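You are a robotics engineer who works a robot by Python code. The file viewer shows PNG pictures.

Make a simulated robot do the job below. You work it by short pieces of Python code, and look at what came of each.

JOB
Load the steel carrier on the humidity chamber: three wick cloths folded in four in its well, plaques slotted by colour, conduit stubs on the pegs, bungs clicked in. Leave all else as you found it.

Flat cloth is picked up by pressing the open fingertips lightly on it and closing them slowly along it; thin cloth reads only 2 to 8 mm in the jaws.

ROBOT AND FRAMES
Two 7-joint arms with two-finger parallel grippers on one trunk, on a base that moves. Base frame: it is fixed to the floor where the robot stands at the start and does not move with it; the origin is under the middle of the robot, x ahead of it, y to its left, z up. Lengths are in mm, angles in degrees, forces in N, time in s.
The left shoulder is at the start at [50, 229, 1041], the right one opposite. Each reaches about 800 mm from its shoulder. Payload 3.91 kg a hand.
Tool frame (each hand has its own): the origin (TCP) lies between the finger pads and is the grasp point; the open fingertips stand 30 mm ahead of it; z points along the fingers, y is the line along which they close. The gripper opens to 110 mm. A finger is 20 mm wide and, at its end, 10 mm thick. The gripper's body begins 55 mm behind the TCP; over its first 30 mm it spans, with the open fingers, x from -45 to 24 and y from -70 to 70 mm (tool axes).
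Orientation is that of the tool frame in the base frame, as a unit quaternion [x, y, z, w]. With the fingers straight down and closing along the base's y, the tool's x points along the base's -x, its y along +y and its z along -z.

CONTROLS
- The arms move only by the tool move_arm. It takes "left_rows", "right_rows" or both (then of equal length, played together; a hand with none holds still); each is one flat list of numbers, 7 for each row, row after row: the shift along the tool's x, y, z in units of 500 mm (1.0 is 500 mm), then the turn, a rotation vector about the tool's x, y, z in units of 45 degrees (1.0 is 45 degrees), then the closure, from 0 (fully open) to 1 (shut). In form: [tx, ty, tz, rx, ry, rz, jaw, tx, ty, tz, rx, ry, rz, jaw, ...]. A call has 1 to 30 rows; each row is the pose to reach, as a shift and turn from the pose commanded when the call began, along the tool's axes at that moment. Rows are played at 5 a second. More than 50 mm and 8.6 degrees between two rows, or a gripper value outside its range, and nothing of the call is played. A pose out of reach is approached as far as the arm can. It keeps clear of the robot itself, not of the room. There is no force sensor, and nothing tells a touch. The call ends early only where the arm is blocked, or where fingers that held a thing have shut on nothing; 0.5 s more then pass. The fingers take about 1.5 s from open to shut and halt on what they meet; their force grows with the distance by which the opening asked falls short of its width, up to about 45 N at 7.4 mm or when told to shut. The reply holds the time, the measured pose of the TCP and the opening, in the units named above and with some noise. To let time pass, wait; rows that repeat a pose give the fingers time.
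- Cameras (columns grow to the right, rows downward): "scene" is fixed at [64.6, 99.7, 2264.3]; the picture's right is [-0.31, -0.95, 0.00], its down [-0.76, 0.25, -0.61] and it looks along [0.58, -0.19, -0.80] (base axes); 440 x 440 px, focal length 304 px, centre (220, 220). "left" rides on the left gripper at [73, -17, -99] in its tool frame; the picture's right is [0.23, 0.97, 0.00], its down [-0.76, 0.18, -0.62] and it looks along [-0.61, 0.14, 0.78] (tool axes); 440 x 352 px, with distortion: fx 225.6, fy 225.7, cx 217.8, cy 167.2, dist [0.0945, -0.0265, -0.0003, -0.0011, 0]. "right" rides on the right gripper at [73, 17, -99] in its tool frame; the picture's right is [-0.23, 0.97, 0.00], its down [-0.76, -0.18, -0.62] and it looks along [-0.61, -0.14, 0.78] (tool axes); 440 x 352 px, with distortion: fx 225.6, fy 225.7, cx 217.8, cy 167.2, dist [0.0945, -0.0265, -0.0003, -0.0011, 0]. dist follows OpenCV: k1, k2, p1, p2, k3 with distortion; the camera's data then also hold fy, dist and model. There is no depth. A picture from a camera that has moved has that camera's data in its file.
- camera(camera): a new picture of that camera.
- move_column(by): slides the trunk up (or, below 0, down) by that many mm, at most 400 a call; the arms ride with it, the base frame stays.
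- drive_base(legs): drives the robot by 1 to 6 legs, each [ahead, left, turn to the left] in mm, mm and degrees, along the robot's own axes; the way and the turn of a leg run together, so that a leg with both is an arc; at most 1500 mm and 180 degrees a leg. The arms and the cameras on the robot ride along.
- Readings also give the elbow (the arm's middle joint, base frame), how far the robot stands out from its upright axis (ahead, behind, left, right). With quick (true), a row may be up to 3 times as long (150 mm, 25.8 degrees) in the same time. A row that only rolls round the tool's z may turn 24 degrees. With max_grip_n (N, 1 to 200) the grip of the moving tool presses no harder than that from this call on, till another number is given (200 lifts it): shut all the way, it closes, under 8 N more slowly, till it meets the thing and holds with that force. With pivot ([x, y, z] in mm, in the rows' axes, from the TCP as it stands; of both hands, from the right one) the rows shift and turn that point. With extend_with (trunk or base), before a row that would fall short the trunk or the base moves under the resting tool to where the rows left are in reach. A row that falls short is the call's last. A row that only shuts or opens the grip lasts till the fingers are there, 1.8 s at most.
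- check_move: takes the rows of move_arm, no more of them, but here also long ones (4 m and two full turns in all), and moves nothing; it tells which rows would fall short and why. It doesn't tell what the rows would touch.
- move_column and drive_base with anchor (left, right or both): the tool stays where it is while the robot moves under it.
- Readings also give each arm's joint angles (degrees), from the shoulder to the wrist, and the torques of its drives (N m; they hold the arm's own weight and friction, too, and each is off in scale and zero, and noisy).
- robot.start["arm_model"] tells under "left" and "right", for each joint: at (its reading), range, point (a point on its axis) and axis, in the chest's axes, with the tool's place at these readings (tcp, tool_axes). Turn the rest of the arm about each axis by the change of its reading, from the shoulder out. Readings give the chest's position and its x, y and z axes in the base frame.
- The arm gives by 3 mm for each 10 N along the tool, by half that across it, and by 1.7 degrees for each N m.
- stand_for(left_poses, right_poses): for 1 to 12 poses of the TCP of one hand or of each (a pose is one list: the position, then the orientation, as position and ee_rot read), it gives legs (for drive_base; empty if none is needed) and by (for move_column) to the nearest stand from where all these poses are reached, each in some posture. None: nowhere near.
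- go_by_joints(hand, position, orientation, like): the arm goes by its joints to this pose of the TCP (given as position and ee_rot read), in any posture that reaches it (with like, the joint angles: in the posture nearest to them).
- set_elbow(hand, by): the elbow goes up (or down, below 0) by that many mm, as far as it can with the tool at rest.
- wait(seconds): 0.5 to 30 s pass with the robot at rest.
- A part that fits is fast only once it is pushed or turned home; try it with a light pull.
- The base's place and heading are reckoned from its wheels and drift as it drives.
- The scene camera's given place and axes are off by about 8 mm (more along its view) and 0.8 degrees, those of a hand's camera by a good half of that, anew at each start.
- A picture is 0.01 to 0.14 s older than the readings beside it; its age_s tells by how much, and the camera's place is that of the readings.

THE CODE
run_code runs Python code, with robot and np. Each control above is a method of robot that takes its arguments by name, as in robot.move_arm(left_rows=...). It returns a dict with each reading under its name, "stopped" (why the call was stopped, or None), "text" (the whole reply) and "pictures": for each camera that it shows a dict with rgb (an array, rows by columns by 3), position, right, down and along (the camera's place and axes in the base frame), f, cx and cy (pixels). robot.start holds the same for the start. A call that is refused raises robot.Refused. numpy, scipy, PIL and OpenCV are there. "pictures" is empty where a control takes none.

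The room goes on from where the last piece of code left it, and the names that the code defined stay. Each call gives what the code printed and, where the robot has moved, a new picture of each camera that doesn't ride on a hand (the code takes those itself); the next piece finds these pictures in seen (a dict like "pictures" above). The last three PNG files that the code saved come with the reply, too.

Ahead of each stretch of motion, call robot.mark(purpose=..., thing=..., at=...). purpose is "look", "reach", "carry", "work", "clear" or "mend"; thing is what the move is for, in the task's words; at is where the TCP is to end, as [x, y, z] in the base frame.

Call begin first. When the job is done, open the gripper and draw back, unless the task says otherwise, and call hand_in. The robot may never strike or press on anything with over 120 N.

Request:
begin()

```text
The code runs in /workdir/runs/start0.
time_s: 0.0
left_position: [269.5, 318.6, 1172.0]
left_ee_rot: [-0.002, 1.0, -0.001, 0.001]
left_gripper_width: 110.0
left_joint angles: [15.4, 137.6, 19.2, 106.1, -32.9, 104.3, -154.1]
left_joint torques: [3.22, 3.97, 3.83, -4.85, 0.05, -0.04, -0.04]
left_elbow: [6.1, 432.9, 1271.0]
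right_position: [415.3, 33.2, 1150.4]
right_ee_rot: [-0.002, 1.0, -0.003, -0.001]
right_gripper_width: 110.0
right_joint angles: [144.2, -1.6, -116.0, 63.1, -31.3, 97.2, -125.1]
right_joint torques: [9.88, 4.81, 2.62, -5.07, 0.01, -0.2, 0.11]
right_elbow: [237.8, -202.9, 1286.8]
trunk travel left (down, up): [-261.0, 242.0]
robot x, y, heading: [2.6, -1.5, -0.2]
stands out: [460.0, 300.0, 510.0, 300.0]
chest position: [-0.1, -0.0, 1041.3]
chest axes: [[1.0, 0.0, 0.0], [0.0, 1.0, 0.0], [0.0, 0.0, 1.0]]
at 0 s; pictures: scene
```

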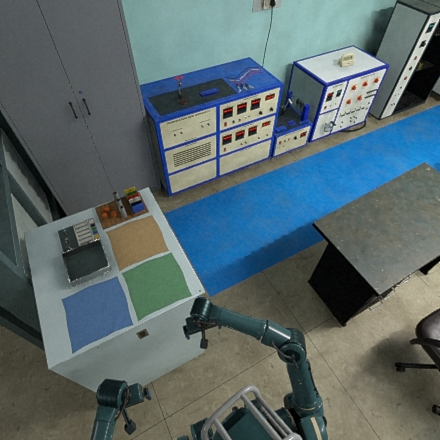

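```python
from PIL import Image
import cv2, json
print(robot.start.keys())
print({k:v for k,v in robot.start.items() if k not in ('pictures','text')})
s=robot.start['pictures']['scene']
print({k:v for k,v in s.items() if k!='rgb'})
im=Image.fromarray(s['rgb']).crop((10,170,230,390)).resize((1100,1100),Image.BICUBIC); im.save('a.png')
for c in ['left','right']:
    r=robot.camera(camera=c)
    p=r['pictures'][c]
    print({k:v for k,v in p.items() if k!='rgb'})
    Image.fromarray(p['rgb']).resize((880,704),Image.BICUBIC).save(c+'.png')
```

```text
dict_keys(['stopped', 'text', 'time_s', 'left_position', 'left_ee_rot', 'left_gripper_width', 'left_joint angles', 'left_joint torques', 'left_elbow', 'right_position', 'right_ee_rot', 'right_gripper_width', 'right_joint angles', 'right_joint torques', 'right_elbow', 'trunk travel left (down, up)', 'robot x, y, heading', 'stands out', 'chest position', 'chest axes', 'pictures', 'arm_model'])
{'stopped': None, 'time_s': 0.0, 'left_position': [269.5, 318.6, 1172.0], 'left_ee_rot': [-0.002, 1.0, -0.001, 0.001], 'left_gripper_width': 110.0, 'left_joint angles': [15.4, 137.6, 19.2, 106.1, -32.9, 104.3, -154.1], 'left_joint torques': [3.22, 3.97, 3.83, -4.85, 0.05, -0.04, -0.04], 'left_elbow': [6.1, 432.9, 1271.0], 'right_position': [415.3, 33.2, 1150.4], 'right_ee_rot': [-0.002, 1.0, -0.003, -0.001], 'right_gripper_width': 110.0, 'right_joint angles': [144.2, -1.6, -116.0, 63.1, -31.3, 97.2, -125.1], 'right_joint torques': [9.88, 4.81, 2.62, -5.07, 0.01, -0.2, 0.11], 'right_elbow': [237.8, -202.9, 1286.8], 'trunk travel left (down, up)': [-261.0, 242.0], 'robot x, y, heading': [2.6, -1.5, -0.2], 'stands out': [460.0, 300.0, 510.0, 300.0], 'chest position': [-0.1, -0.0, 1041.3], 'chest axes': [[1.0, 0.0, 0.0], [0.0, 1.0, 0.0], [0.0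, 0.0, 1.0]], 'arm_model': {'left': {'at': [15.35, 137.61, 19.16, 106.1, -32.94, 104.26, -154.08], 'range': [[-66.0, 170.0], [-23.0, 147.0], [-147.0, 147.0], [2.0, 144.0], [-164.0, 164.0], [-115.0, 115.0], [-172.0, 172.0]], 'point': [[50.0, 164.6, 0.0], [50.0, 229.0, 0.0], [31.8, 291.7, 66.2], [6.4, 433.1, 230.1], [91.2, 404.5, 270.1], [269.3, 318.8, 320.6], [269.4, 318.7, 265.6]], 'axis': [[0.0, -1.0, 0.0], [0.9643, 0.0, 0.2648], [0.1955, -0.6742, -0.7122], [0.4851, 0.6977, -0.5272], [-0.8731, 0.4198, -0.2478], [0.4335, 0.9012, -0.0005], [-0.001, 0.0011, 1.0]], 'slides': [False, False, False, False, False, False, False], 'tcp': [269.5, 318.6, 130.6], 'tool_axes': [[-1.0, -0.004, -0.001], [-0.004, 1.0, -0.0011], [0.001, -0.0011, -1.0]]}, 'right': {'at': [144.24, -1.58, -116.01, 63.14, -31.3, 97.18, -125.1], 'range': [[-66.0, 170.0], [-23.0, 147.0], [-147.0, 147.0], [2.0, 144.0], [-164.0, 164.0], [-115.0, 115.0], [-172.0, 172.0]], 'point': [[50.0, -164.6, 0.0], [50.0, -229.0, 0.0], [104.3, -226.4, 75.4], [237.9, -202.5, 245.9], [299.8, -132.0, 274.4], [415.8, 34.0, 298.9], [415.7, 33.8, 243.9]], 'axis': [[0.0, -1.0, 0.0], [0.8115, 0.0, -0.5844], [0.5842, 0.0275, 0.8112], [-0.7363, 0.4384, 0.5154], [0.5685, 0.8139, 0.1199], [-0.8198, 0.5727, -0.0004], [-0.0026, -0.0044, -1.0]], 'slides': [False, False, False, False, False, False, False], 'tcp': [415.3, 33.2, 108.9], 'tool_axes': [[-1.0, -0.0028, 0.0026], [-0.0028, 1.0, -0.0044], [-0.0026, -0.0044, -1.0]]}}}
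{'position': array([  64.6,   99.7, 2264.3]), 'right': array([-0.3134, -0.9496,  0.    ]), 'down': array([-0.7551,  0.2492, -0.6064]), 'along': array([ 0.5758, -0.19  , -0.7952]), 'f': 304.2, 'cx': 220.0, 'cy': 220.0, 'age_s': 0.094}
{'position': array([ 196. ,  301.7, 1270.7]), 'right': array([-0.2304,  0.9731, -0.0021]), 'down': array([0.7612, 0.1816, 0.6225]), 'along': array([ 0.6061,  0.1418, -0.7827]), 'f': 225.6, 'cx': 217.8, 'cy': 167.2, 'fy': 225.7, 'dist': array([ 0.0945, -0.0265, -0.0003, -0.0011,  0.    ]), 'model': 'radial', 'age_s': 0.042}
{'position': array([ 342.2,   49.9, 1249.2]), 'right': array([ 0.2252,  0.9743, -0.0062]), 'down': array([ 0.7642, -0.1727,  0.6214]), 'along': array([ 0.6044, -0.1447, -0.7834]), 'f': 225.6, 'cx': 217.8, 'cy': 167.2, 'fy': 225.7, 'dist': array([ 0.0945, -0.0265, -0.0003, -0.0011,  0.    ]), 'model': 'radial', 'age_s': 0.018}
at 0 s; pictures: a.png, left.png, right.png
```

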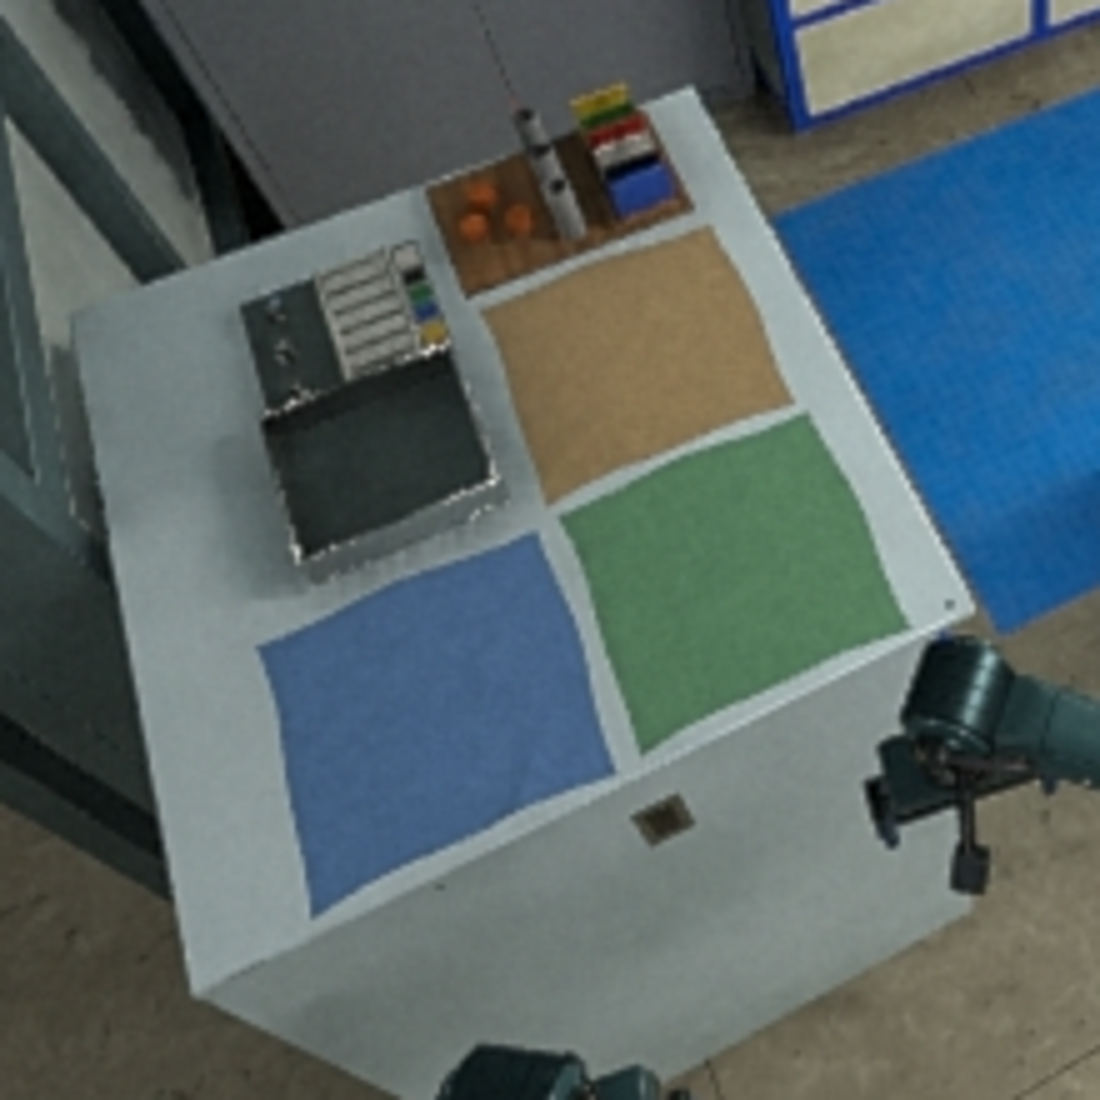

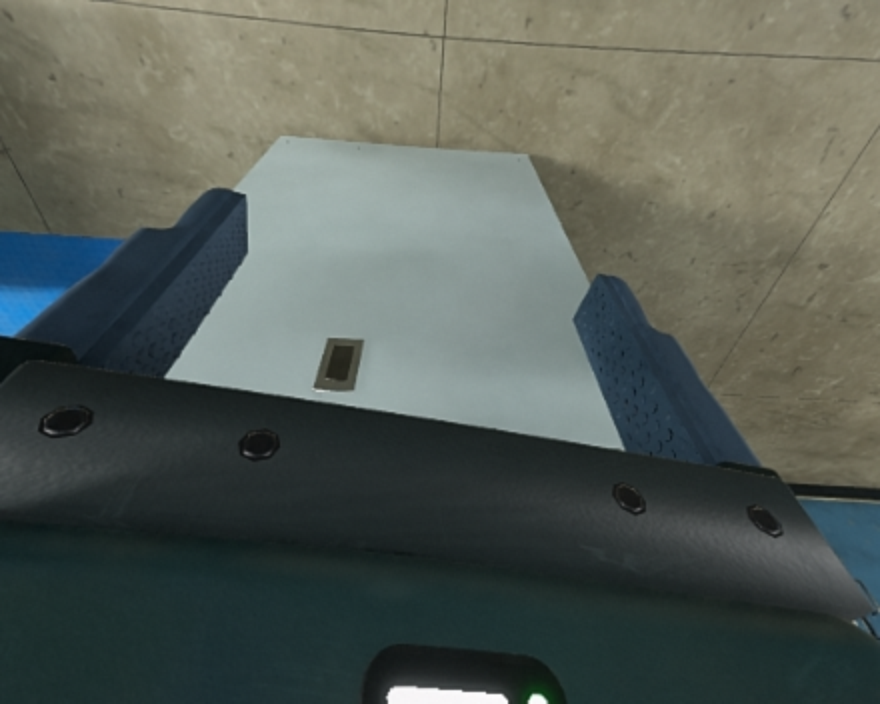

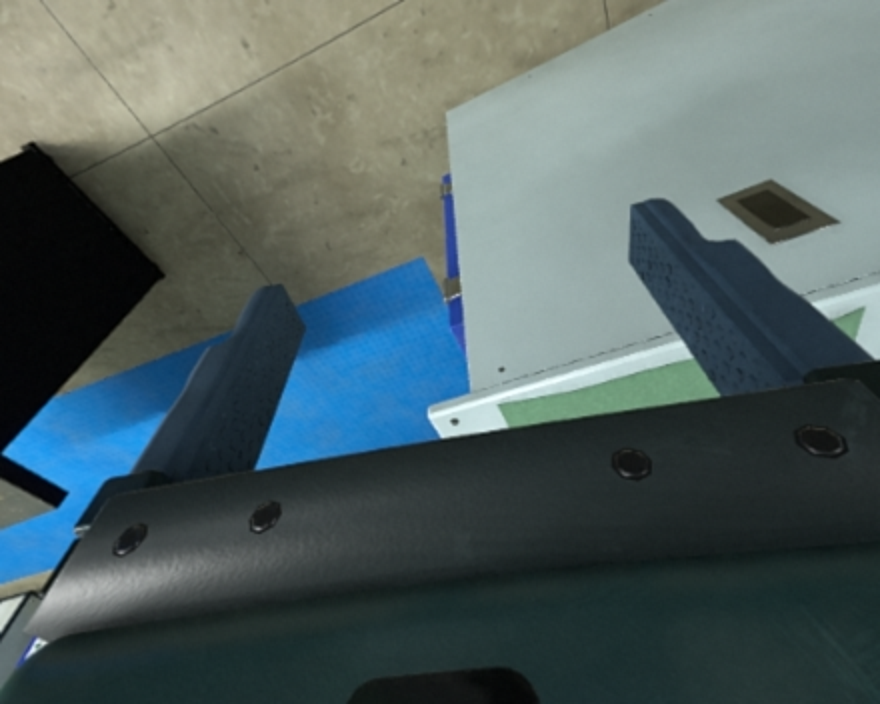

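```python
from scipy.spatial.transform import Rotation as Rot
np.set_printoptions(precision=1,suppress=True)
def ray(p,u,v):
    if 'dist' in p:
        K=np.array([[p['f'],0,p['cx']],[0,p['fy'],p['cy']],[0,0,1]])
        x,y=cv2.undistortPoints(np.array([[[u,v]]],float),K,np.array(p['dist'],float))[0,0]
    else: x,y=(u-p['cx'])/p['f'],(v-p['cy'])/p['f']
    d=x*np.array(p['right'])+y*np.array(p['down'])+np.array(p['along'])
    return np.array(p['position'],float),d/np.linalg.norm(d)
def onz(p,u,v,z):
    o,d=ray(p,u,v); return o+d*(z-o[2])/d[2]
def tri(*obs):
    A=np.zeros((3,3));b=np.zeros(3);R=[]
    for p,u,v in obs:
        o,d=ray(p,u,v);M=np.eye(3)-np.outer(d,d);A+=M;b+=M@o;R.append((o,M))
    x=np.linalg.solve(A,b);return x,[round(float(np.linalg.norm(M@(x-o))),1) for o,M in R]
def proj(p,X):
    X=np.atleast_2d(np.array(X,float))-p['position']
    c=np.stack([X@p['right'],X@p['down'],X@p['along']],1)
    x=c[:,0]/c[:,2];y=c[:,1]/c[:,2]
    if 'dist' in p:
        k1,k2,p1,p2,k3=p['dist'];r2=x*x+y*y;f=1+k1*r2+k2*r2**2+k3*r2**3
        x,y=x*f+2*p1*x*y+p2*(r2+2*x*x),y*f+p1*(r2+2*y*y)+2*p2*x*y
        return np.stack([p['cx']+p['f']*x,p['cy']+p['fy']*y],1)
    return np.stack([p['cx']+p['f']*x,p['cy']+p['f']*y],1)
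def cam(c): return robot.camera(camera=c)['pictures'][c]
def camavg(c,n=6):
    ps=[cam(c) for i in range(n)]
    p=dict(ps[-1]);p['rgb']=np.mean([q['rgb'] for q in ps],0).round().astype(np.uint8);
    for k in ('position','right','down','along'): p[k]=np.mean([q[k] for q in ps],0)
    return p
def crop(p,box,k,name,gam=1.0):
    a=p['rgb'] if isinstance(p,dict) else p
    a=(255*(a/255.)**gam).astype(np.uint8)
    Image.fromarray(a).crop(box).resize((int((box[2]-box[0])*k),int((box[3]-box[1])*k)),Image.BICUBIC).save(name)
S0=camavg('scene',10);L0=camavg('left');R0=camavg('right')
print(tri((S0,203.7,292),(R0,214,203.7)))
print(tri((S0,191.3,295),(R0,249.5,202)))
print(tri((S0,137.7,320.5),(R0,432,154)))
print(tri((S0,142.3,333.3),(R0,389,105),(L0,169.5,182)))
crop(S0,(50,180,160,290),10,'a.png',0.8)
```

```text
(array([627.3, -16.8, 982.6]), [7.5, 7.5])
(array([633.1,  41.7, 983.1]), [5.2, 5.2])
(array([594.6, 293. , 978.7]), [1.0, 1.0])
(array([563.3, 284.2, 886.8]), [12.8, 4.6, 10.5])
at 0 s; pictures: a.png
```

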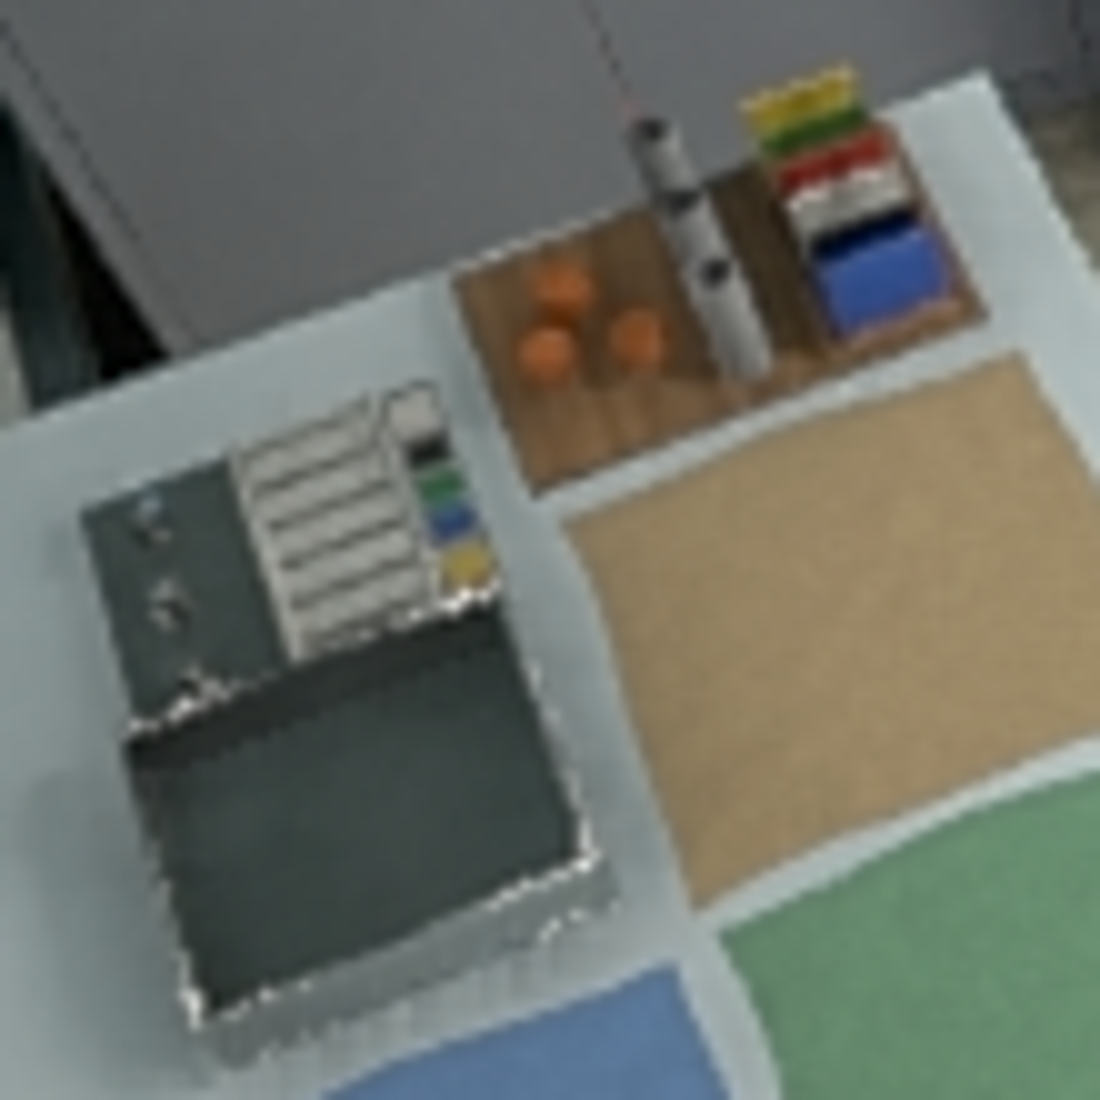

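```python
def ortho(p,z,x0,x1,y0,y1,k=1.0,name=None,grid=50,gam=1.0):
    # up = +x, left = +y
    H=int((x1-x0)*k);W=int((y1-y0)*k)
    xs=x1-(np.arange(H)+.5)/k; ys=y1-(np.arange(W)+.5)/k
    X,Y=np.meshgrid(xs,ys,indexing='ij')
    P=np.stack([X.ravel(),Y.ravel(),np.full(X.size,z)],1)
    uv=proj(p,P)
    c=(P-p['position']);zz=c@p['along'];rr=np.hypot(c@p['right'],c@p['down'])
    uv[(zz<=0)|(rr>1.5*zz)]=-100
    uv=uv.reshape(H,W,2).astype(np.float32)
    o=cv2.remap(p['rgb'],uv[...,0],uv[...,1],cv2.INTER_CUBIC)
    o=(255*(o/255.)**gam).astype(np.uint8)
    if name:
        q=o.copy()
        if grid:
            for x in np.arange(np.ceil(x0/grid)*grid,x1,grid):
                r=int((x1-x)*k);q[r:r+1,::4]=(255,255,0);cv2.putText(q,str(int(x)),(2,r-2),0,0.4,(255,0,0),1)
            for y in np.arange(np.ceil(y0/grid)*grid,y1,grid):
                r=int((y1-y)*k);q[::4,r:r+1]=(255,255,0);cv2.putText(q,str(int(y)),(r+2,12),0,0.4,(255,0,0),1)
        Image.fromarray(q).save(name)
    return o
ortho(S0,980,500,1550,-150,850,1.0,'a.png',100);
```

```text
at 0 s; pictures: a.png
```

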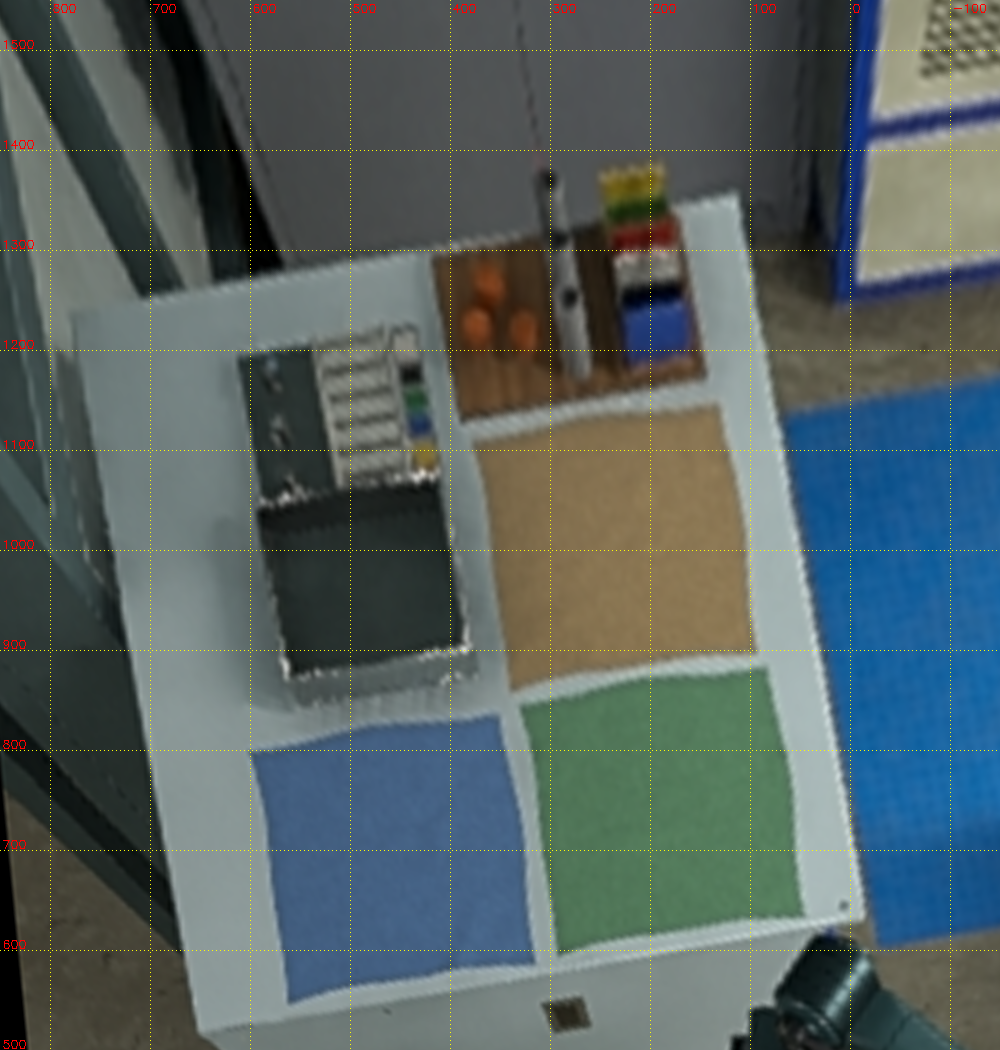

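```python
ortho(S0,0,-500,2800,-1800,1500,0.33,'a.png',500);
crop(S0,(80,280,360,440),4,'b.png',0.7)
AM=robot.start['arm_model']
def fk(hand,q,full=False):
    m=AM[hand];R=np.eye(3);t=np.zeros(3);pts=[];axs=[]
    for i in range(7):
        a=np.array(m['axis'][i]);a=a/np.linalg.norm(a);p=np.array(m['point'][i])
        pts.append(R@p+t);axs.append(R@a)
        Ri=Rot.from_rotvec(a*np.radians(q[i]-m['at'][i])).as_matrix()
        t=t+R@(p-Ri@p);R=R@Ri
    P=R@np.array(m['tcp'])+t;Q=R@np.array(m['tool_axes']).T
    return (P,Q,np.array(pts),np.array(axs)) if full else (P,Q)
for h in ('left','right'):
    P,Q,pts,axs=fk(h,[0]*7,True);print(h,P,'\n',pts,'\n',axs.round(2),'\n',Q)
print(robot.start['text'])
```

```text
left [  50.1  229.1 -800. ] 
 [[  50.   164.6    0. ]
 [  50.   229.     0. ]
 [  50.   229.   -93. ]
 [  70.1  229.1 -310. ]
 [  50.   229.  -406. ]
 [  50.1  229.  -610. ]
 [  50.1  229.1 -665. ]] 
 [[ 0. -1.  0.]
 [ 1.  0.  0.]
 [-0.  0.  1.]
 [-0. -1. -0.]
 [-0. -0.  1.]
 [ 0. -1. -0.]
 [-0. -0.  1.]] 
 [[-1.  0.  0.]
 [ 0.  1.  0.]
 [-0.  0. -1.]]
right [  49.8 -229.  -799.9] 
 [[  50.  -164.6    0. ]
 [  50.  -229.     0. ]
 [  50.  -229.   -93. ]
 [  70.  -229.  -310. ]
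 [  50.  -229.  -405.9]
 [  49.9 -229.  -609.9]
 [  49.9 -229.  -664.9]] 
 [[ 0. -1.  0.]
 [-1.  0. -0.]
 [-0. -0. -1.]
 [ 0. -1.  0.]
 [ 0. -0. -1.]
 [ 0. -1.  0.]
 [ 0. -0. -1.]] 
 [[-1.  0.  0.]
 [ 0.  1. -0.]
 [-0. -0. -1.]]
time_s: 0.0
left_position: [269.5, 318.6, 1172.0]
left_ee_rot: [-0.002, 1.0, -0.001, 0.001]
left_gripper_width: 110.0
left_joint angles: [15.4, 137.6, 19.2, 106.1, -32.9, 104.3, -154.1]
left_joint torques: [3.22, 3.97, 3.83, -4.85, 0.05, -0.04, -0.04]
left_elbow: [6.1, 432.9, 1271.0]
right_position: [415.3, 33.2, 1150.4]
right_ee_rot: [-0.002, 1.0, -0.003, -0.001]
right_gripper_width: 110.0
right_joint angles: [144.2, -1.6, -116.0, 63.1, -31.3, 97.2, -125.1]
right_joint torques: [9.88, 4.81, 2.62, -5.07, 0.01, -0.2, 0.11]
right_elbow: [237.8, -202.9, 1286.8]
trunk travel left (down, up): [-261.0, 242.0]
robot x, y, heading: [2.6, -1.5, -0.2]
stands out: [460.0, 300.0, 510.0, 300.0]
chest position: [-0.1, -0.0, 1041.3]
chest axes: [[1.0, 0.0, 0.0], [0.0, 1.0, 0.0], [0.0, 0.0, 1.0]]
at 0 s; pictures: a.png, b.png
```

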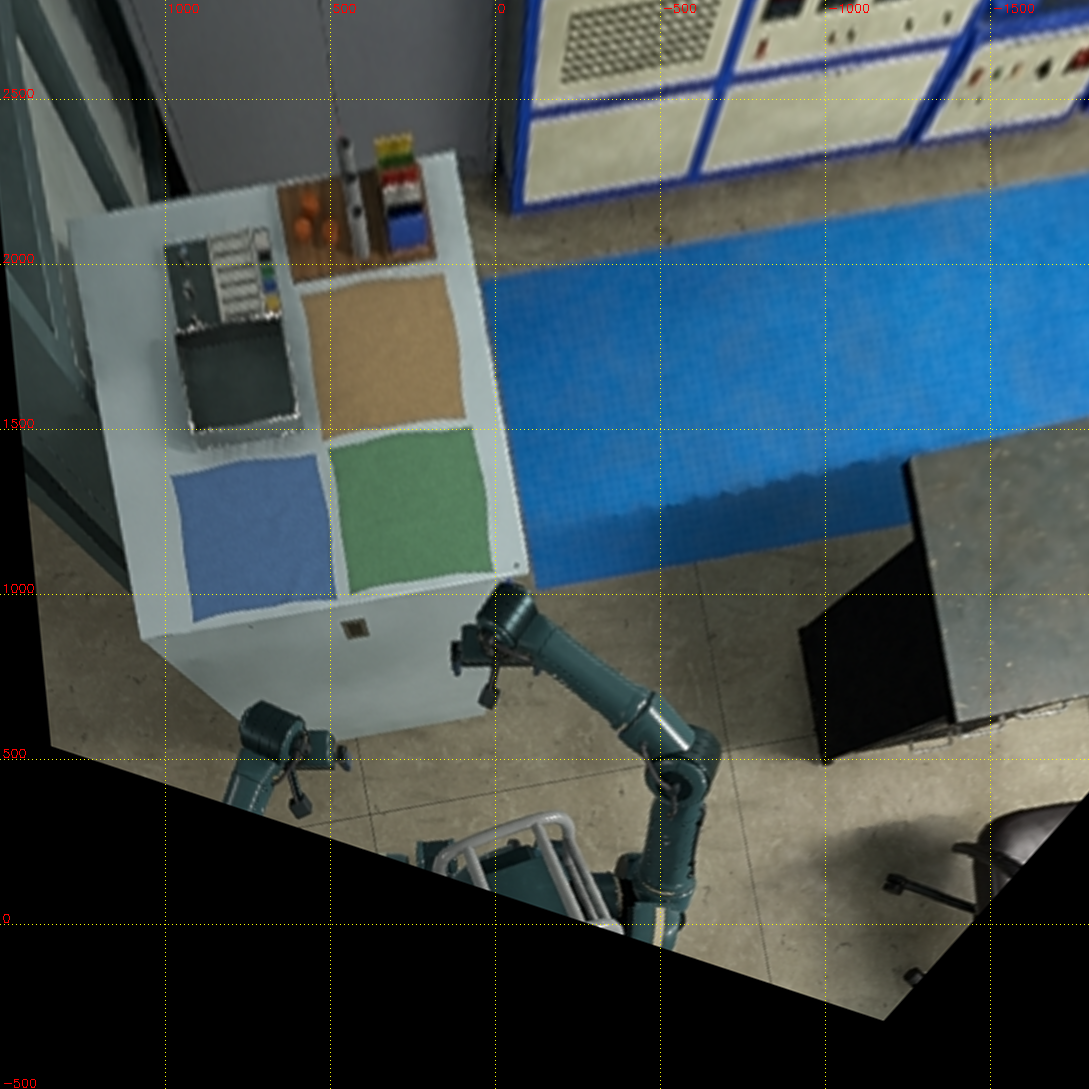

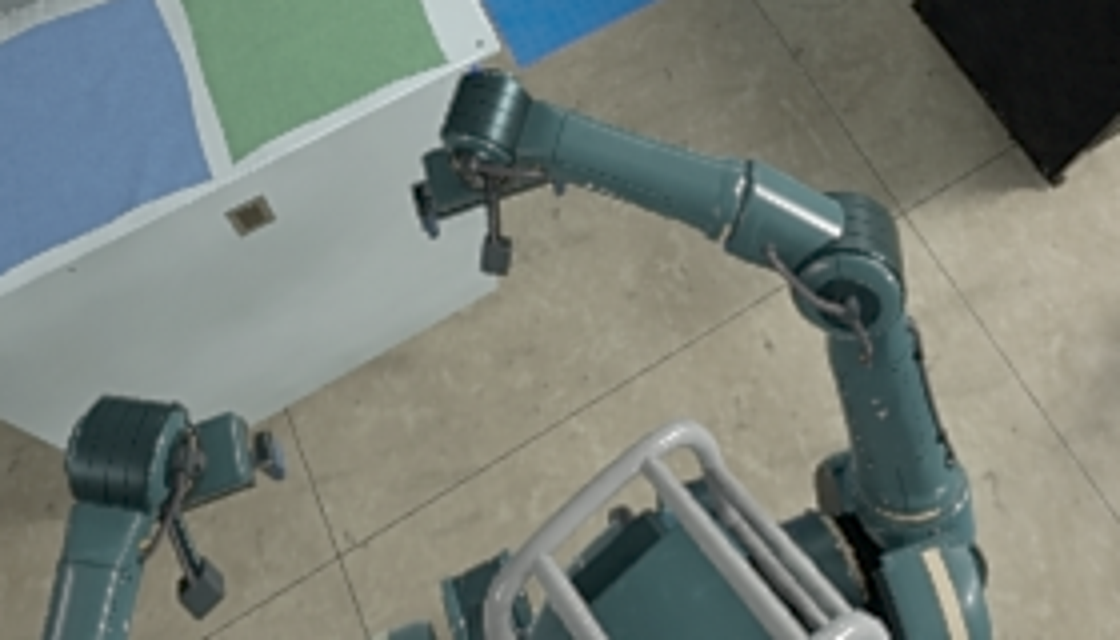

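```python
from scipy.optimize import least_squares
LIM=np.array(AM['left']['range'])
def ik(hand,P,Q,q0,w=0.02,qref=None):
    qref=np.array(q0 if qref is None else qref,float)
    def f(q):
        p,R=fk(hand,q)
        return np.r_[p-P,200*Rot.from_matrix(R@Q.T).as_rotvec(),w*(q-qref)]
    r=least_squares(f,np.clip(q0,LIM[:,0]+1,LIM[:,1]-1),bounds=(LIM[:,0],LIM[:,1]))
    return r.x,np.linalg.norm(r.fun[:6])
def ori(xdir,lean=0,leandir=0):
    # fingers down, tool x (camera side) toward azimuth xdir; then fingers lean by 'lean' toward azimuth leandir
    a=np.radians(xdir);x=np.array([np.cos(a),np.sin(a),0]);z=np.array([0,0,-1.]);Q=np.stack([x,np.cross(z,x),z],1)
    b=np.radians(leandir);ax=np.array([np.sin(b),-np.cos(b),0])
    return Rot.from_rotvec(ax*np.radians(lean)).as_matrix()@Q
print(ori(180,30,0).round(2))
mid=LIM.mean(1)
rng=np.random.default_rng(0)
def sols(hand,P,Q,n=25):
    out=[]
    for i in range(n):
        q,e=ik(hand,np.array(P,float),Q,rng.uniform(LIM[:,0],LIM[:,1]),w=0.02,qref=mid)
        if e<1 and not any(np.abs(q-o).max()<5 for o in out): out.append(q)
    for q in out: print(hand,q,'elbow',fk(hand,q,True)[2][3])
    return out
for h,P,xd in (('left',[445,85,-260],90),('right',[445,-85,-260],-90),('left',[445,0,-260],180),('left',[445,85,-260],-90)):
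    print(h,P,xd);sols(h,P,ori(xd),12)
rs=[robot.camera(camera='left') for i in range(8)]
print(rs[0].keys())
print(np.array([r.get('left_position') for r in rs]))
```

```text
[[-0.9  0.   0.5]
 [ 0.   1.   0. ]
 [-0.5  0.  -0.9]]
left [445, 85, -260] 90
left [  75.    28.6  -83.8   99.1 -103.1   91.   159.7] elbow [322.8 359.7 -70.7]
left [  54.7   22.   -57.6   99.1   58.7 -109.7  -27.9] elbow [ 295.9  329.6 -161. ]
right [445, -85, -260] -90
right [  54.7   22.   -57.6   99.1   58.7 -109.6  -28. ] elbow [ 295.8 -329.5 -161.1]
right [  75.    28.6  -83.8   99.1 -103.1   91.   159.7] elbow [ 322.7 -359.7  -70.8]
left [445, 0, -260] 180
left [  51.4    4.5  -53.1   89.3   46.2 -115.    61.5] elbow [ 300.   237.2 -184.2]
left [445, 85, -260] -90
left [  49.2   18.3  -50.1   99.1   51.8 -115.   148. ] elbow [ 285.   311.7 -185.5]
left [ 82.5  28.7 -93.2  99.1 -97.6  84.3 -19.1] elbow [328.9 360.5 -37.5]
dict_keys(['stopped', 'text', 'taken', 'pictures'])
[None None None None None None None None]
at 0 s; pictures: none, as the robot has not moved
```

```python
tq={}
for h,P,xd,q0 in (('left',[445,90,-90],90,[85,28,-84,99,77,-91,-20]),('right',[445,-90,-90],-90,[85,28,-84,99,77,-91,-20])):
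    q,e=ik(h,np.array(P,float),ori(xd),q0);print(h,q,e,fk(h,q,True)[2][3]);tq[h]=q
    qs=np.array(AM[h]['at'])
    for t in np.linspace(0,1,9):
        p,R,pts,_=fk(h,qs+(q-qs)*t,True);print('  ',p,pts[3],R[:,2].round(2))
print(np.array([cam('left')['position'] for i in range(8)]))
print(robot.check_move(left_rows=[0,0,0,0,0,0,0]))
```

```text
left [  93.6   28.   -76.4   98.    95.4 -104.7  -18.9] 0.0028570368507054595 [332.  357.5  22.4]
   [269.5 318.6 130.6] [  6.4 433.1 230.1] [ 0. -0. -1.]
   [320.1 294.9 155.5] [ -6.4 484.8 167. ] [ 0.3 -0.6 -0.7]
   [373.1 318.5 220.7] [  5.9 520.5  98. ] [ 0.5 -0.8 -0.1]
   [438.3 385.8 249.9] [ 42.9 537.6  34.5] [ 0.7 -0.6  0.4]
   [524.9 424.8 203.8] [ 99.5 535.4 -13.7] [ 0.9 -0.3  0.4]
   [602.5 373.5 107.5] [167.1 514.  -39.5] [ 1.  -0.2  0.1]
   [616.1 249.    8.4] [235.1 475.2 -40.3] [ 0.8 -0.3 -0.4]
   [548.1 133.2 -63.2] [292.9 421.8 -17.7] [ 0.4 -0.4 -0.8]
   [445.  90. -90.] [332.  357.5  22.4] [ 0. -0. -1.]
right [  93.6   28.   -76.4   97.9   95.4 -104.7  -19. ] 0.0028603097899970982 [ 331.9 -357.4   22.3]
   [415.3  33.2 108.9] [ 237.9 -202.5  245.9] [-0. -0. -1.]
   [406.2 125.3 107.2] [ 263.4 -221.8  225.5] [-0.1  0.5 -0.8]
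   [416.  182.7 153.1] [ 285.8 -241.3  201.8] [-0.1  0.9 -0.4]
   [464.9 190.3 199.4] [ 304.6 -260.9  175.1] [ 0.1  1.  -0.1]
   [536.5 156.  199.7] [ 319.2 -280.5  146.2] [0.5 0.9 0.1]
   [590.4  99.9 139.4] [ 329.4 -300.1  115.7] [ 0.7  0.7 -0.1]
   [591.5  38.7  42.9] [ 334.9 -319.4   84.3] [ 0.7  0.5 -0.5]
   [534.2 -22.9 -45.3] [ 335.8 -338.6   53. ] [ 0.5  0.2 -0.9]
   [445. -90. -90.] [ 331.9 -357.4   22.3] [ 0. -0. -1.]
[[ 196.   301.7 1270.7]
 [ 196.   301.7 1270.7]
 [ 196.   301.7 1270.7]
 [ 196.   301.7 1270.7]
 [ 196.   301.7 1270.7]
 [ 196.   301.7 1270.7]
 [ 196.   301.7 1270.7]
 [ 196.   301.7 1270.7]]
{'stopped': None, 'text': 'every row is in reach', 'every row is in reach': '', 'pictures': {}}
at 0 s; pictures: scene
```

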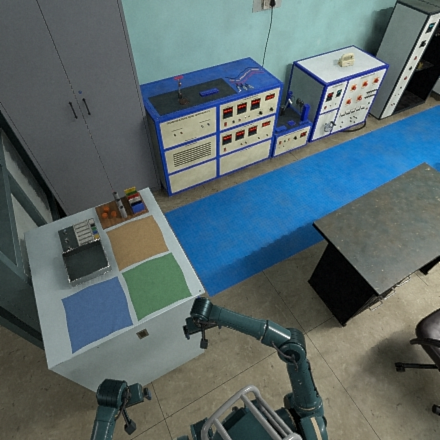

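```python
def show(r):
    for k in ('stopped','time_s','left_position','left_ee_rot','left_gripper_width','left_joint angles','right_position','right_ee_rot','right_gripper_width','right_joint angles','robot x, y, heading','chest position','stands out','trunk travel left (down, up)'):
        if k in r: print(k,r[k])
robot.mark(purpose='reach',thing='blue wick cloth',at=[680,520,1180])
r=robot.move_column(by=225);show(r)
try:
    r=robot.go_by_joints(hand='right',position=[445,-90,1180],orientation=list(Rot.from_matrix(ori(-90)).as_quat()),like=list(tq['right']));print(r['text'])
    r=robot.go_by_joints(hand='left',position=[445,90,1180],orientation=list(Rot.from_matrix(ori(90)).as_quat()),like=list(tq['left']));print(r['text'])
except robot.Refused as e: print('refused',e)
L1=camavg('left');R1=camavg('right')
crop(L1,(0,0,440,352),2,'left.png');crop(R1,(0,0,440,352),2,'right.png')
```

```text
stopped None
time_s 3.4
left_position [269.6, 318.7, 1396.4]
left_ee_rot [-0.002, 1.0, -0.001, 0.001]
left_gripper_width 110.0
left_joint angles [15.4, 137.6, 19.2, 106.2, -33.0, 104.3, -154.0]
right_position [415.2, 33.3, 1374.4]
right_ee_rot [-0.002, 1.0, -0.003, -0.002]
right_gripper_width 110.0
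right_joint angles [144.3, -1.5, -116.0, 63.3, -31.3, 97.1, -125.0]
robot x, y, heading [2.6, -1.5, -0.2]
chest position [0.1, 0.0, 1266.2]
stands out [460.0, 300.0, 510.0, 300.0]
trunk travel left (down, up) [-486.0, 17.0]
time_s: 8.5
left_position: [269.5, 318.6, 1396.8]
left_ee_rot: [-0.002, 1.0, -0.001, 0.001]
left_gripper_width: 110.0
left_joint angles: [15.4, 137.5, 19.1, 106.3, -33.0, 104.2, -154.0]
left_joint torques: [3.62, 3.64, 3.79, -4.91, 0.09, 0.04, -0.02]
left_elbow: [6.0, 434.1, 1497.1]
right_position: [445.2, -89.8, 1180.1]
right_ee_rot: [0.708, -0.706, 0.0, 0.0]
right_gripper_width: 110.0
right_joint angles: [93.4, 27.8, -75.7, 97.7, 95.3, -105.3, -19.2]
right_joint torques: [12.1, 0.75, 5.54, -0.17, 0.0, -0.14, 0.15]
right_elbow: [332.0, -356.9, 1289.0]
trunk travel left (down, up): [-486.0, 17.0]
robot x, y, heading: [2.6, -1.5, -0.2]
stands out: [520.0, 300.0, 510.0, 420.0]
chest position: [-0.1, -0.0, 1267.1]
chest axes: [[1.0, 0.0, 0.0001], [0.0, 1.0, 0.0], [-0.0001, 0.0, 1.0]]
refused it found no way there; nothing moved
at 8 s; pictures: scene, left.png, right.png
```

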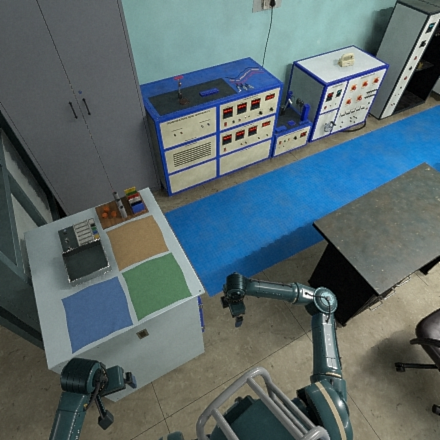

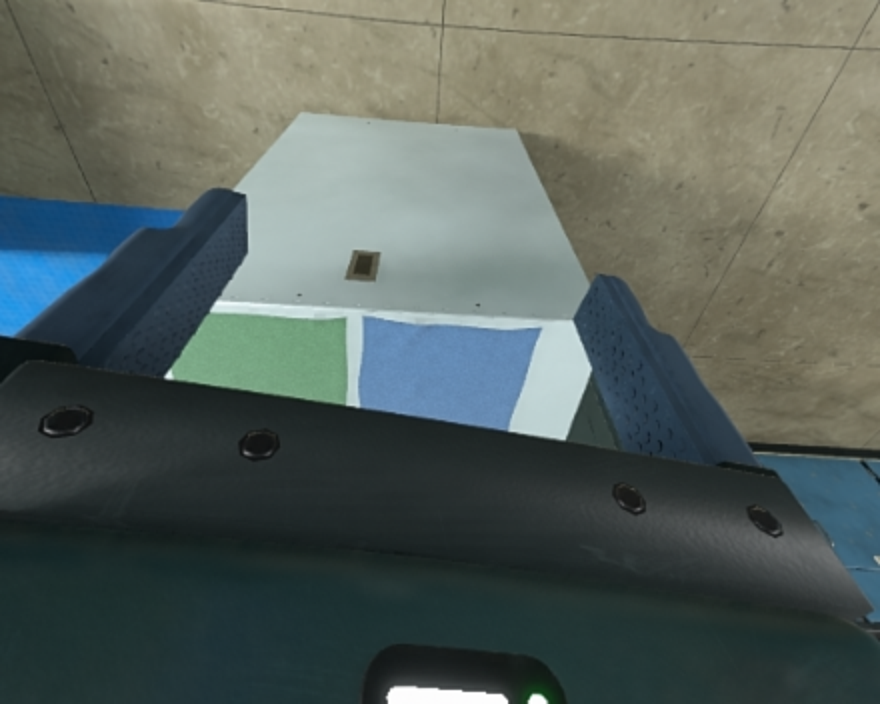

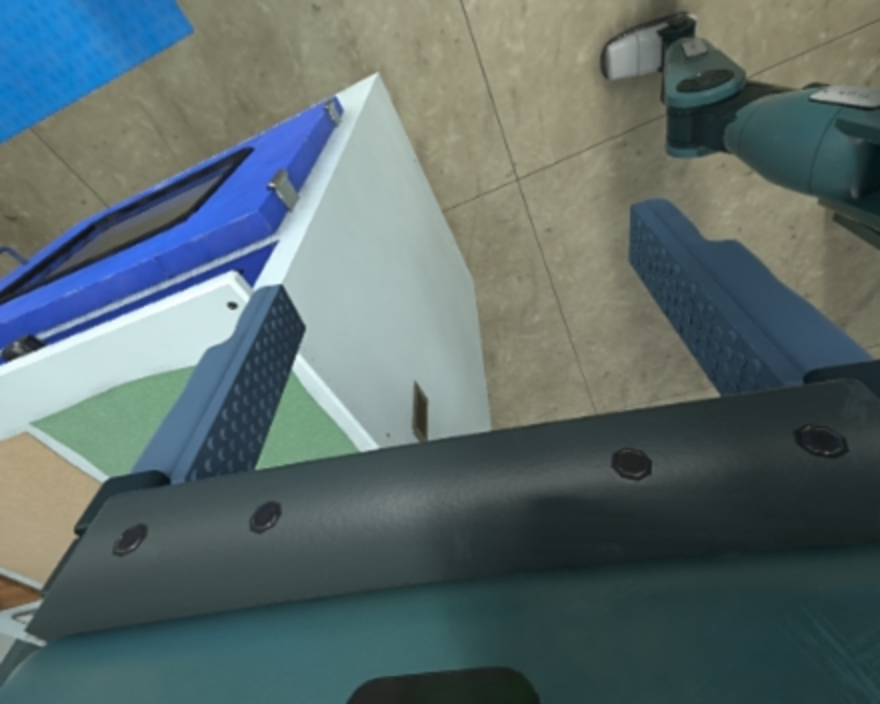

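```python
print('toe',onz(R1,301,30,30),'knee',onz(R1,333,60,450),onz(R1,333,75,450))
print('floor corner',onz(R1,189,36,0),onz(L1,152,56.5,0),onz(L1,258,64.5,0))
print('top corner',tri((R1,117,135.5),(R0,214,203.7)),tri((R1,116,152.5),(R0,227.5,210.7)))
print('green/blue',tri((L1,173.5,160),(R0,432,154)))
for P in ([445,90,1180],[445,140,1200],[460,200,1220],[480,260,1260],[520,300,1300],[500,229,1350]):
    Pc=np.array(P)-[0,0,1267]
    q,e=ik('left',Pc,ori(90),tq['left']);qs=np.array(AM['left']['at']);p0=fk('left',qs)[0]
    d=[]
    for t in np.linspace(0,1,21):
        p=fk('left',qs+(q-qs)*t)[0];s=np.clip((p-p0)@(Pc-p0)/np.sum((Pc-p0)**2),0,1);d.append(np.linalg.norm(p-p0-s*(Pc-p0)))
    print(P,q,round(e,1),max(d))
```

```text
toe [89.3 97.4 30. ] knee [100.  121.9 450. ] [ 95.1 171.6 450. ]
floor corner [608.3   3.3   0. ] [623.6  -3.9   0. ] [515.5 627.9   0. ]
top corner (array([616.2, -24.2, 985.1]), [4.5, 4.5]) (array([624.9,  -3. , 996.8]), [4.6, 4.6])
green/blue (array([ 572.8,  269.5, 1007.2]), [4.2, 4.2])
[445, 90, 1180] [  93.9   27.9  -76.2   97.8   95.7 -104.9  -19. ] 0.0 310.4835885779575
[445, 140, 1200] [  95.2   35.4  -74.2   99.9   97.7 -107.7  -23.7] 0.0 302.5075093648214
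[460, 200, 1220] [  96.7   42.2  -72.9   96.8   97.9 -110.7  -33.2] 0.0 306.3065651335354
[480, 260, 1260] [ 102.1   45.6  -73.8   87.5   98.1 -115.   -45.1] 0.0 325.4435314642575
[520, 300, 1300] [ 111.9   41.6  -83.8   69.2   98.8 -115.   -59.6] 0.0 344.794155941936
[500, 229, 1350] [ 121.4   33.7  -90.3   68.7  109.4 -115.   -50.8] 0.0 355.2009744071011
at 8 s; pictures: none, as the robot has not moved
```

```python
robot.mark(purpose='reach',thing='blue wick cloth',at=[445,130,1180])
for P in ([445,130,1180],[445,180,1180],[445,230,1180],[520,200,1180],[400,250,1150]):
    q,e=ik('left',np.array(P)-[0,0,1267],ori(90),tq['left'])
    try:
        r=robot.go_by_joints(hand='left',position=P,orientation=list(Rot.from_matrix(ori(90)).as_quat()),like=list(q));print(P);show(r);break
    except robot.Refused as e: print(P,'refused',e)
```

```text
[445, 130, 1180]
stopped None
time_s 14.3
left_position [444.9, 130.2, 1180.0]
left_ee_rot [0.706, 0.708, 0.0, -0.001]
left_gripper_width 110.0
left_joint angles [93.2, 34.2, -74.7, 100.4, 96.0, -106.5, -22.4]
right_position [445.0, -89.7, 1179.9]
right_ee_rot [0.708, -0.706, 0.0, 0.0]
right_gripper_width 110.0
right_joint angles [93.8, 27.7, -75.6, 97.6, 95.7, -105.6, -19.2]
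robot x, y, heading [2.6, -1.5, -0.2]
chest position [0.1, -0.2, 1263.4]
stands out [520.0, 300.0, 450.0, 420.0]
trunk travel left (down, up) [-486.0, 17.0]
at 14 s; pictures: scene
```

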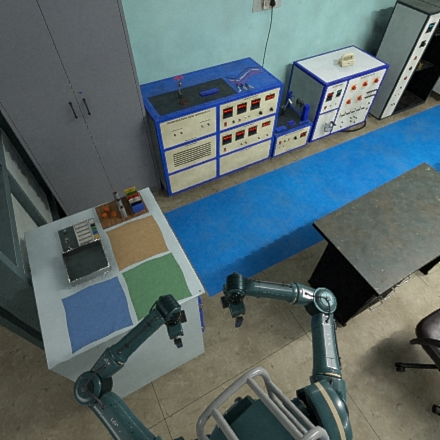

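```python
L2=camavg('left');R2=camavg('right');S2=camavg('scene')
crop(L2,(0,0,440,352),2.5,'left.png')
crop(R2,(0,100,220,352),4,'right.png')
crop(L1,(60,110,330,240),4,'a.png')
```

```text
at 14 s; pictures: left.png, right.png, a.png
```

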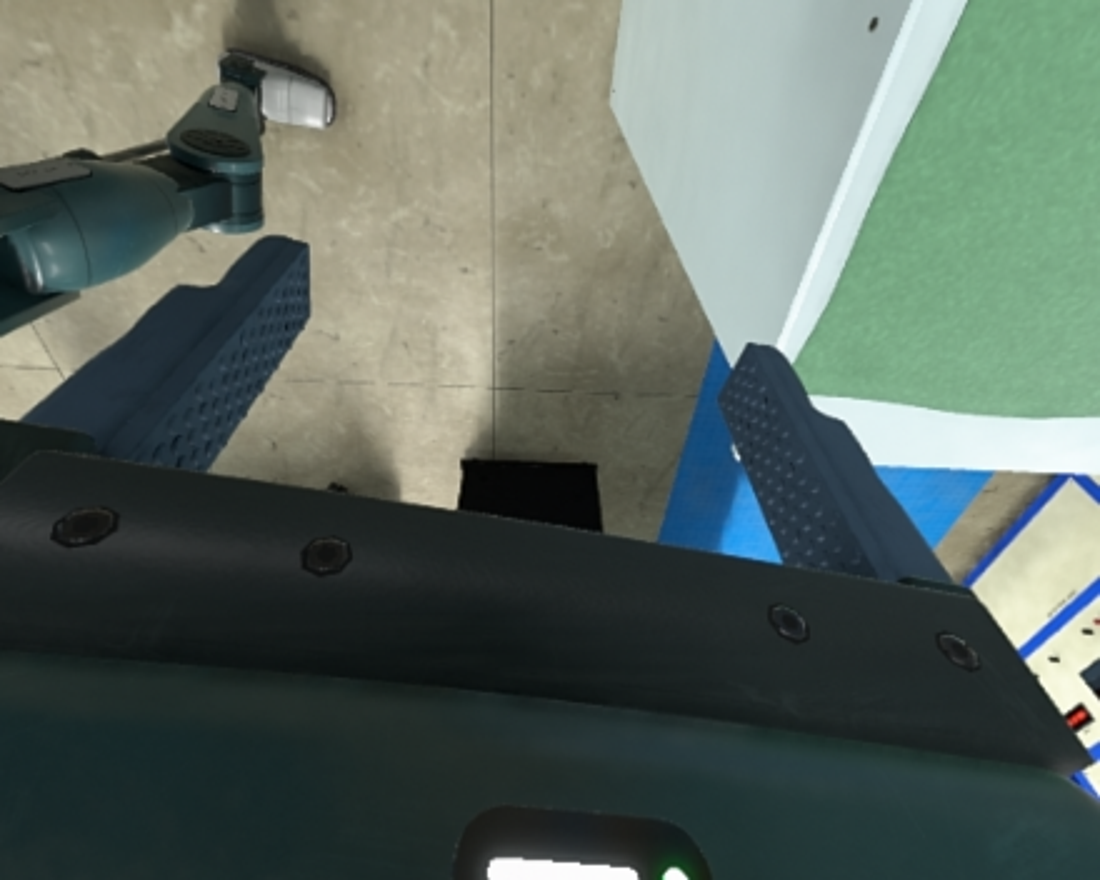

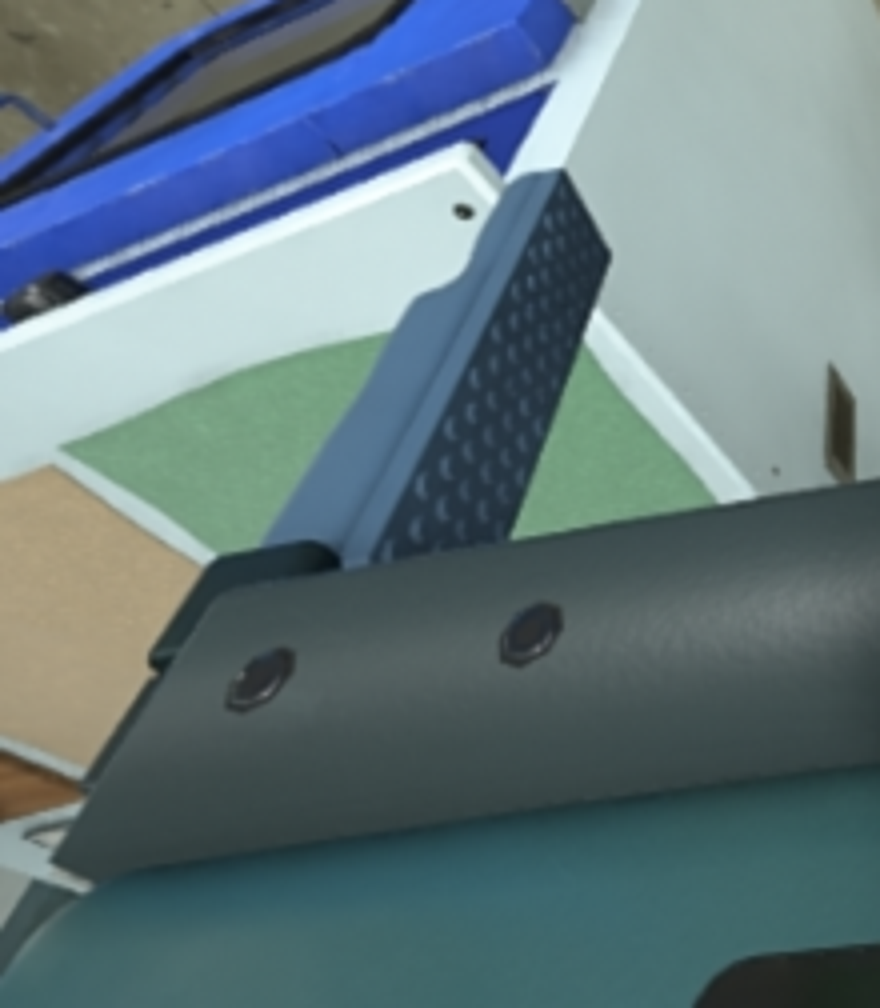

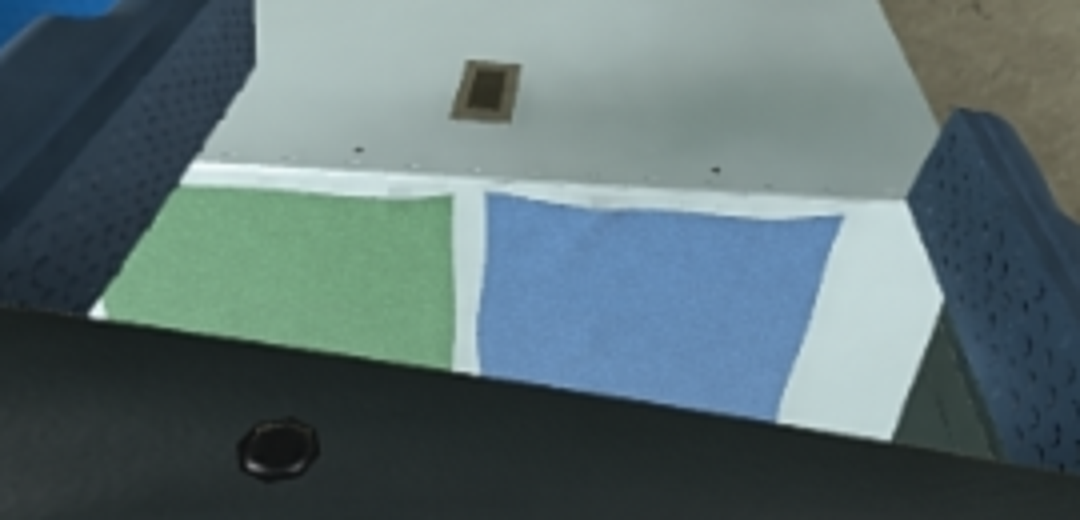

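```python
print('blue near corners',onz(L1,181.5,158,1000),onz(L1,271,163.7,1000),'green',onz(L1,173.3,159,1000))
print('edge',onz(L2,364,0,1000),onz(L2,311,136,1000))
print('left things',onz(L1,296,184,0),onz(L1,311,226,0),onz(L0,396,243,0),onz(L1,400,224,0))
crop(S0,(0,90,120,400),3.3,'a.png',0.7)
crop(L1,(260,140,440,320),5,'b.png',0.7)
ST={}
CMD={}
JAW={'left':0.,'right':0.}
def upd(r,sync=True):
    if 'left_position' in r: ST.update({k:v for k,v in r.items() if k!='pictures'})
    if sync:
        for h in ('left','right'): CMD[h]=meas(h)
    return r
def meas(h): return np.array(ST[h+'_position'],float),Rot.from_quat(ST[h+'_ee_rot']).as_matrix()
upd(r)
def base():
    x,y,a=ST['robot x, y, heading'];return np.array([x,y,0.]),a
def Rz(a): return Rot.from_euler('z',a,degrees=True).as_matrix()
def W(p):
    b,a=base();return b+Rz(a)@np.array(p,float)
def B(P):
    b,a=base();return Rz(a).T@(np.array(P,float)-b)
def wori(xd,lean=0,ld=0): return Rz(base()[1])@ori(xd,lean,ld)
def torows(h,poses):
    P0,Q0=CMD[h];out=[]
    for P,Q,j in poses:
        out+=list(Q0.T@(np.array(P)-P0)/500)+list(Rot.from_matrix(Q0.T@Q).as_rotvec(degrees=True)/45)+[float(np.clip(j,0,1))]
    return [float(v) for v in out]
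def jaw(w): return 1-w/110.
def seg(a,b,n,ease=False):
    out=[];rv=Rot.from_matrix(a[1].T@b[1]).as_rotvec()
    for i in range(1,n+1):
        t=i/n
        if ease: t=0.5*t+0.5*(3*t*t-2*t**3)
        out.append((a[0]+(np.array(b[0])-a[0])*t,a[1]@Rot.from_rotvec(rv*t).as_matrix(),a[2]+(b[2]-a[2])*t))
    return out
def cur(h): return (CMD[h][0].copy(),CMD[h][1].copy(),JAW[h])
def nsteps(a,b,v=35,w=7.5):
    return int(max(1,np.ceil(np.linalg.norm(np.array(b[0])-a[0])/v),np.ceil(np.degrees(Rot.from_matrix(a[1].T@b[1]).magnitude())/w)))
def path(h,wps,start=None):
    # wps: (P,Q,jaw,step mm or -n rows); None keeps the former value
    a=start or cur(h);out=[]
    for P,Q,j,v in wps:
        b=(a[0] if P is None else np.array(P,float),a[1] if Q is None else Q,a[2] if j is None else j)
        out+=seg(a,b,-v if v<0 else nsteps(a,b,v));a=b
    return out
def check(left=None,right=None):
    kw={}
    if left: kw['left_rows']=torows('left',left[:30])
    if right: kw['right_rows']=torows('right',right[:30])
    return robot.check_move(**kw)['text']
def play(left=None,right=None,sync=False,quiet=False,**kw):
    n=max(len(left or []),len(right or []))
    pl={h:(p+[p[-1]]*(n-len(p))) for h,p in (('left',left),('right',right)) if p}
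    nc=int(np.ceil(n/30));m=int(np.ceil(n/nc))
    for i in range(0,n,m):
        r=robot.move_arm(**{h+'_rows':torows(h,p[i:i+m]) for h,p in pl.items()},**kw)
        upd(r,False)
        for h,p in pl.items():
            e=p[i:i+m][-1];CMD[h]=(np.array(e[0],float),e[1]);JAW[h]=e[2]
        if r['stopped']:
            print('STOPPED',r['stopped']);print(r['text']);break
    if not quiet:
        for h in pl:
            P,Q=meas(h);print(h,'B',B(P),'err',Rz(base()[1]).T@(P-CMD[h][0]),'rot',np.degrees(Rot.from_matrix(Q@CMD[h][1].T).as_rotvec()),'w',ST[h+'_gripper_width'],'q',ST[h+'_joint angles'])
    if sync:
        for h in pl: CMD[h]=meas(h)
    return r
for d in (100,92,85,75):
    print(d,check([(W([400,d,1040]),wori(90),0.4)],[(W([400,-d,1040]),wori(-90),0.4)]))
```

```text
blue near corners [ 571.9  288.5 1000. ] [ 534.   531.7 1000. ] green [ 580.4  267.4 1000. ]
edge [ 566.8  218.4 1000. ] [ 591.8   71.8 1000. ]
left things [1379.3 1294.8    0. ] [1891.3 1699.7    0. ] [1665.  2328.3    0. ] [1637.2 2508.7    0. ]
100 every row is in reach
92 every row is in reach
85 every row is in reach
75 every row is in reach
at 14 s; pictures: scene, a.png, b.png
```

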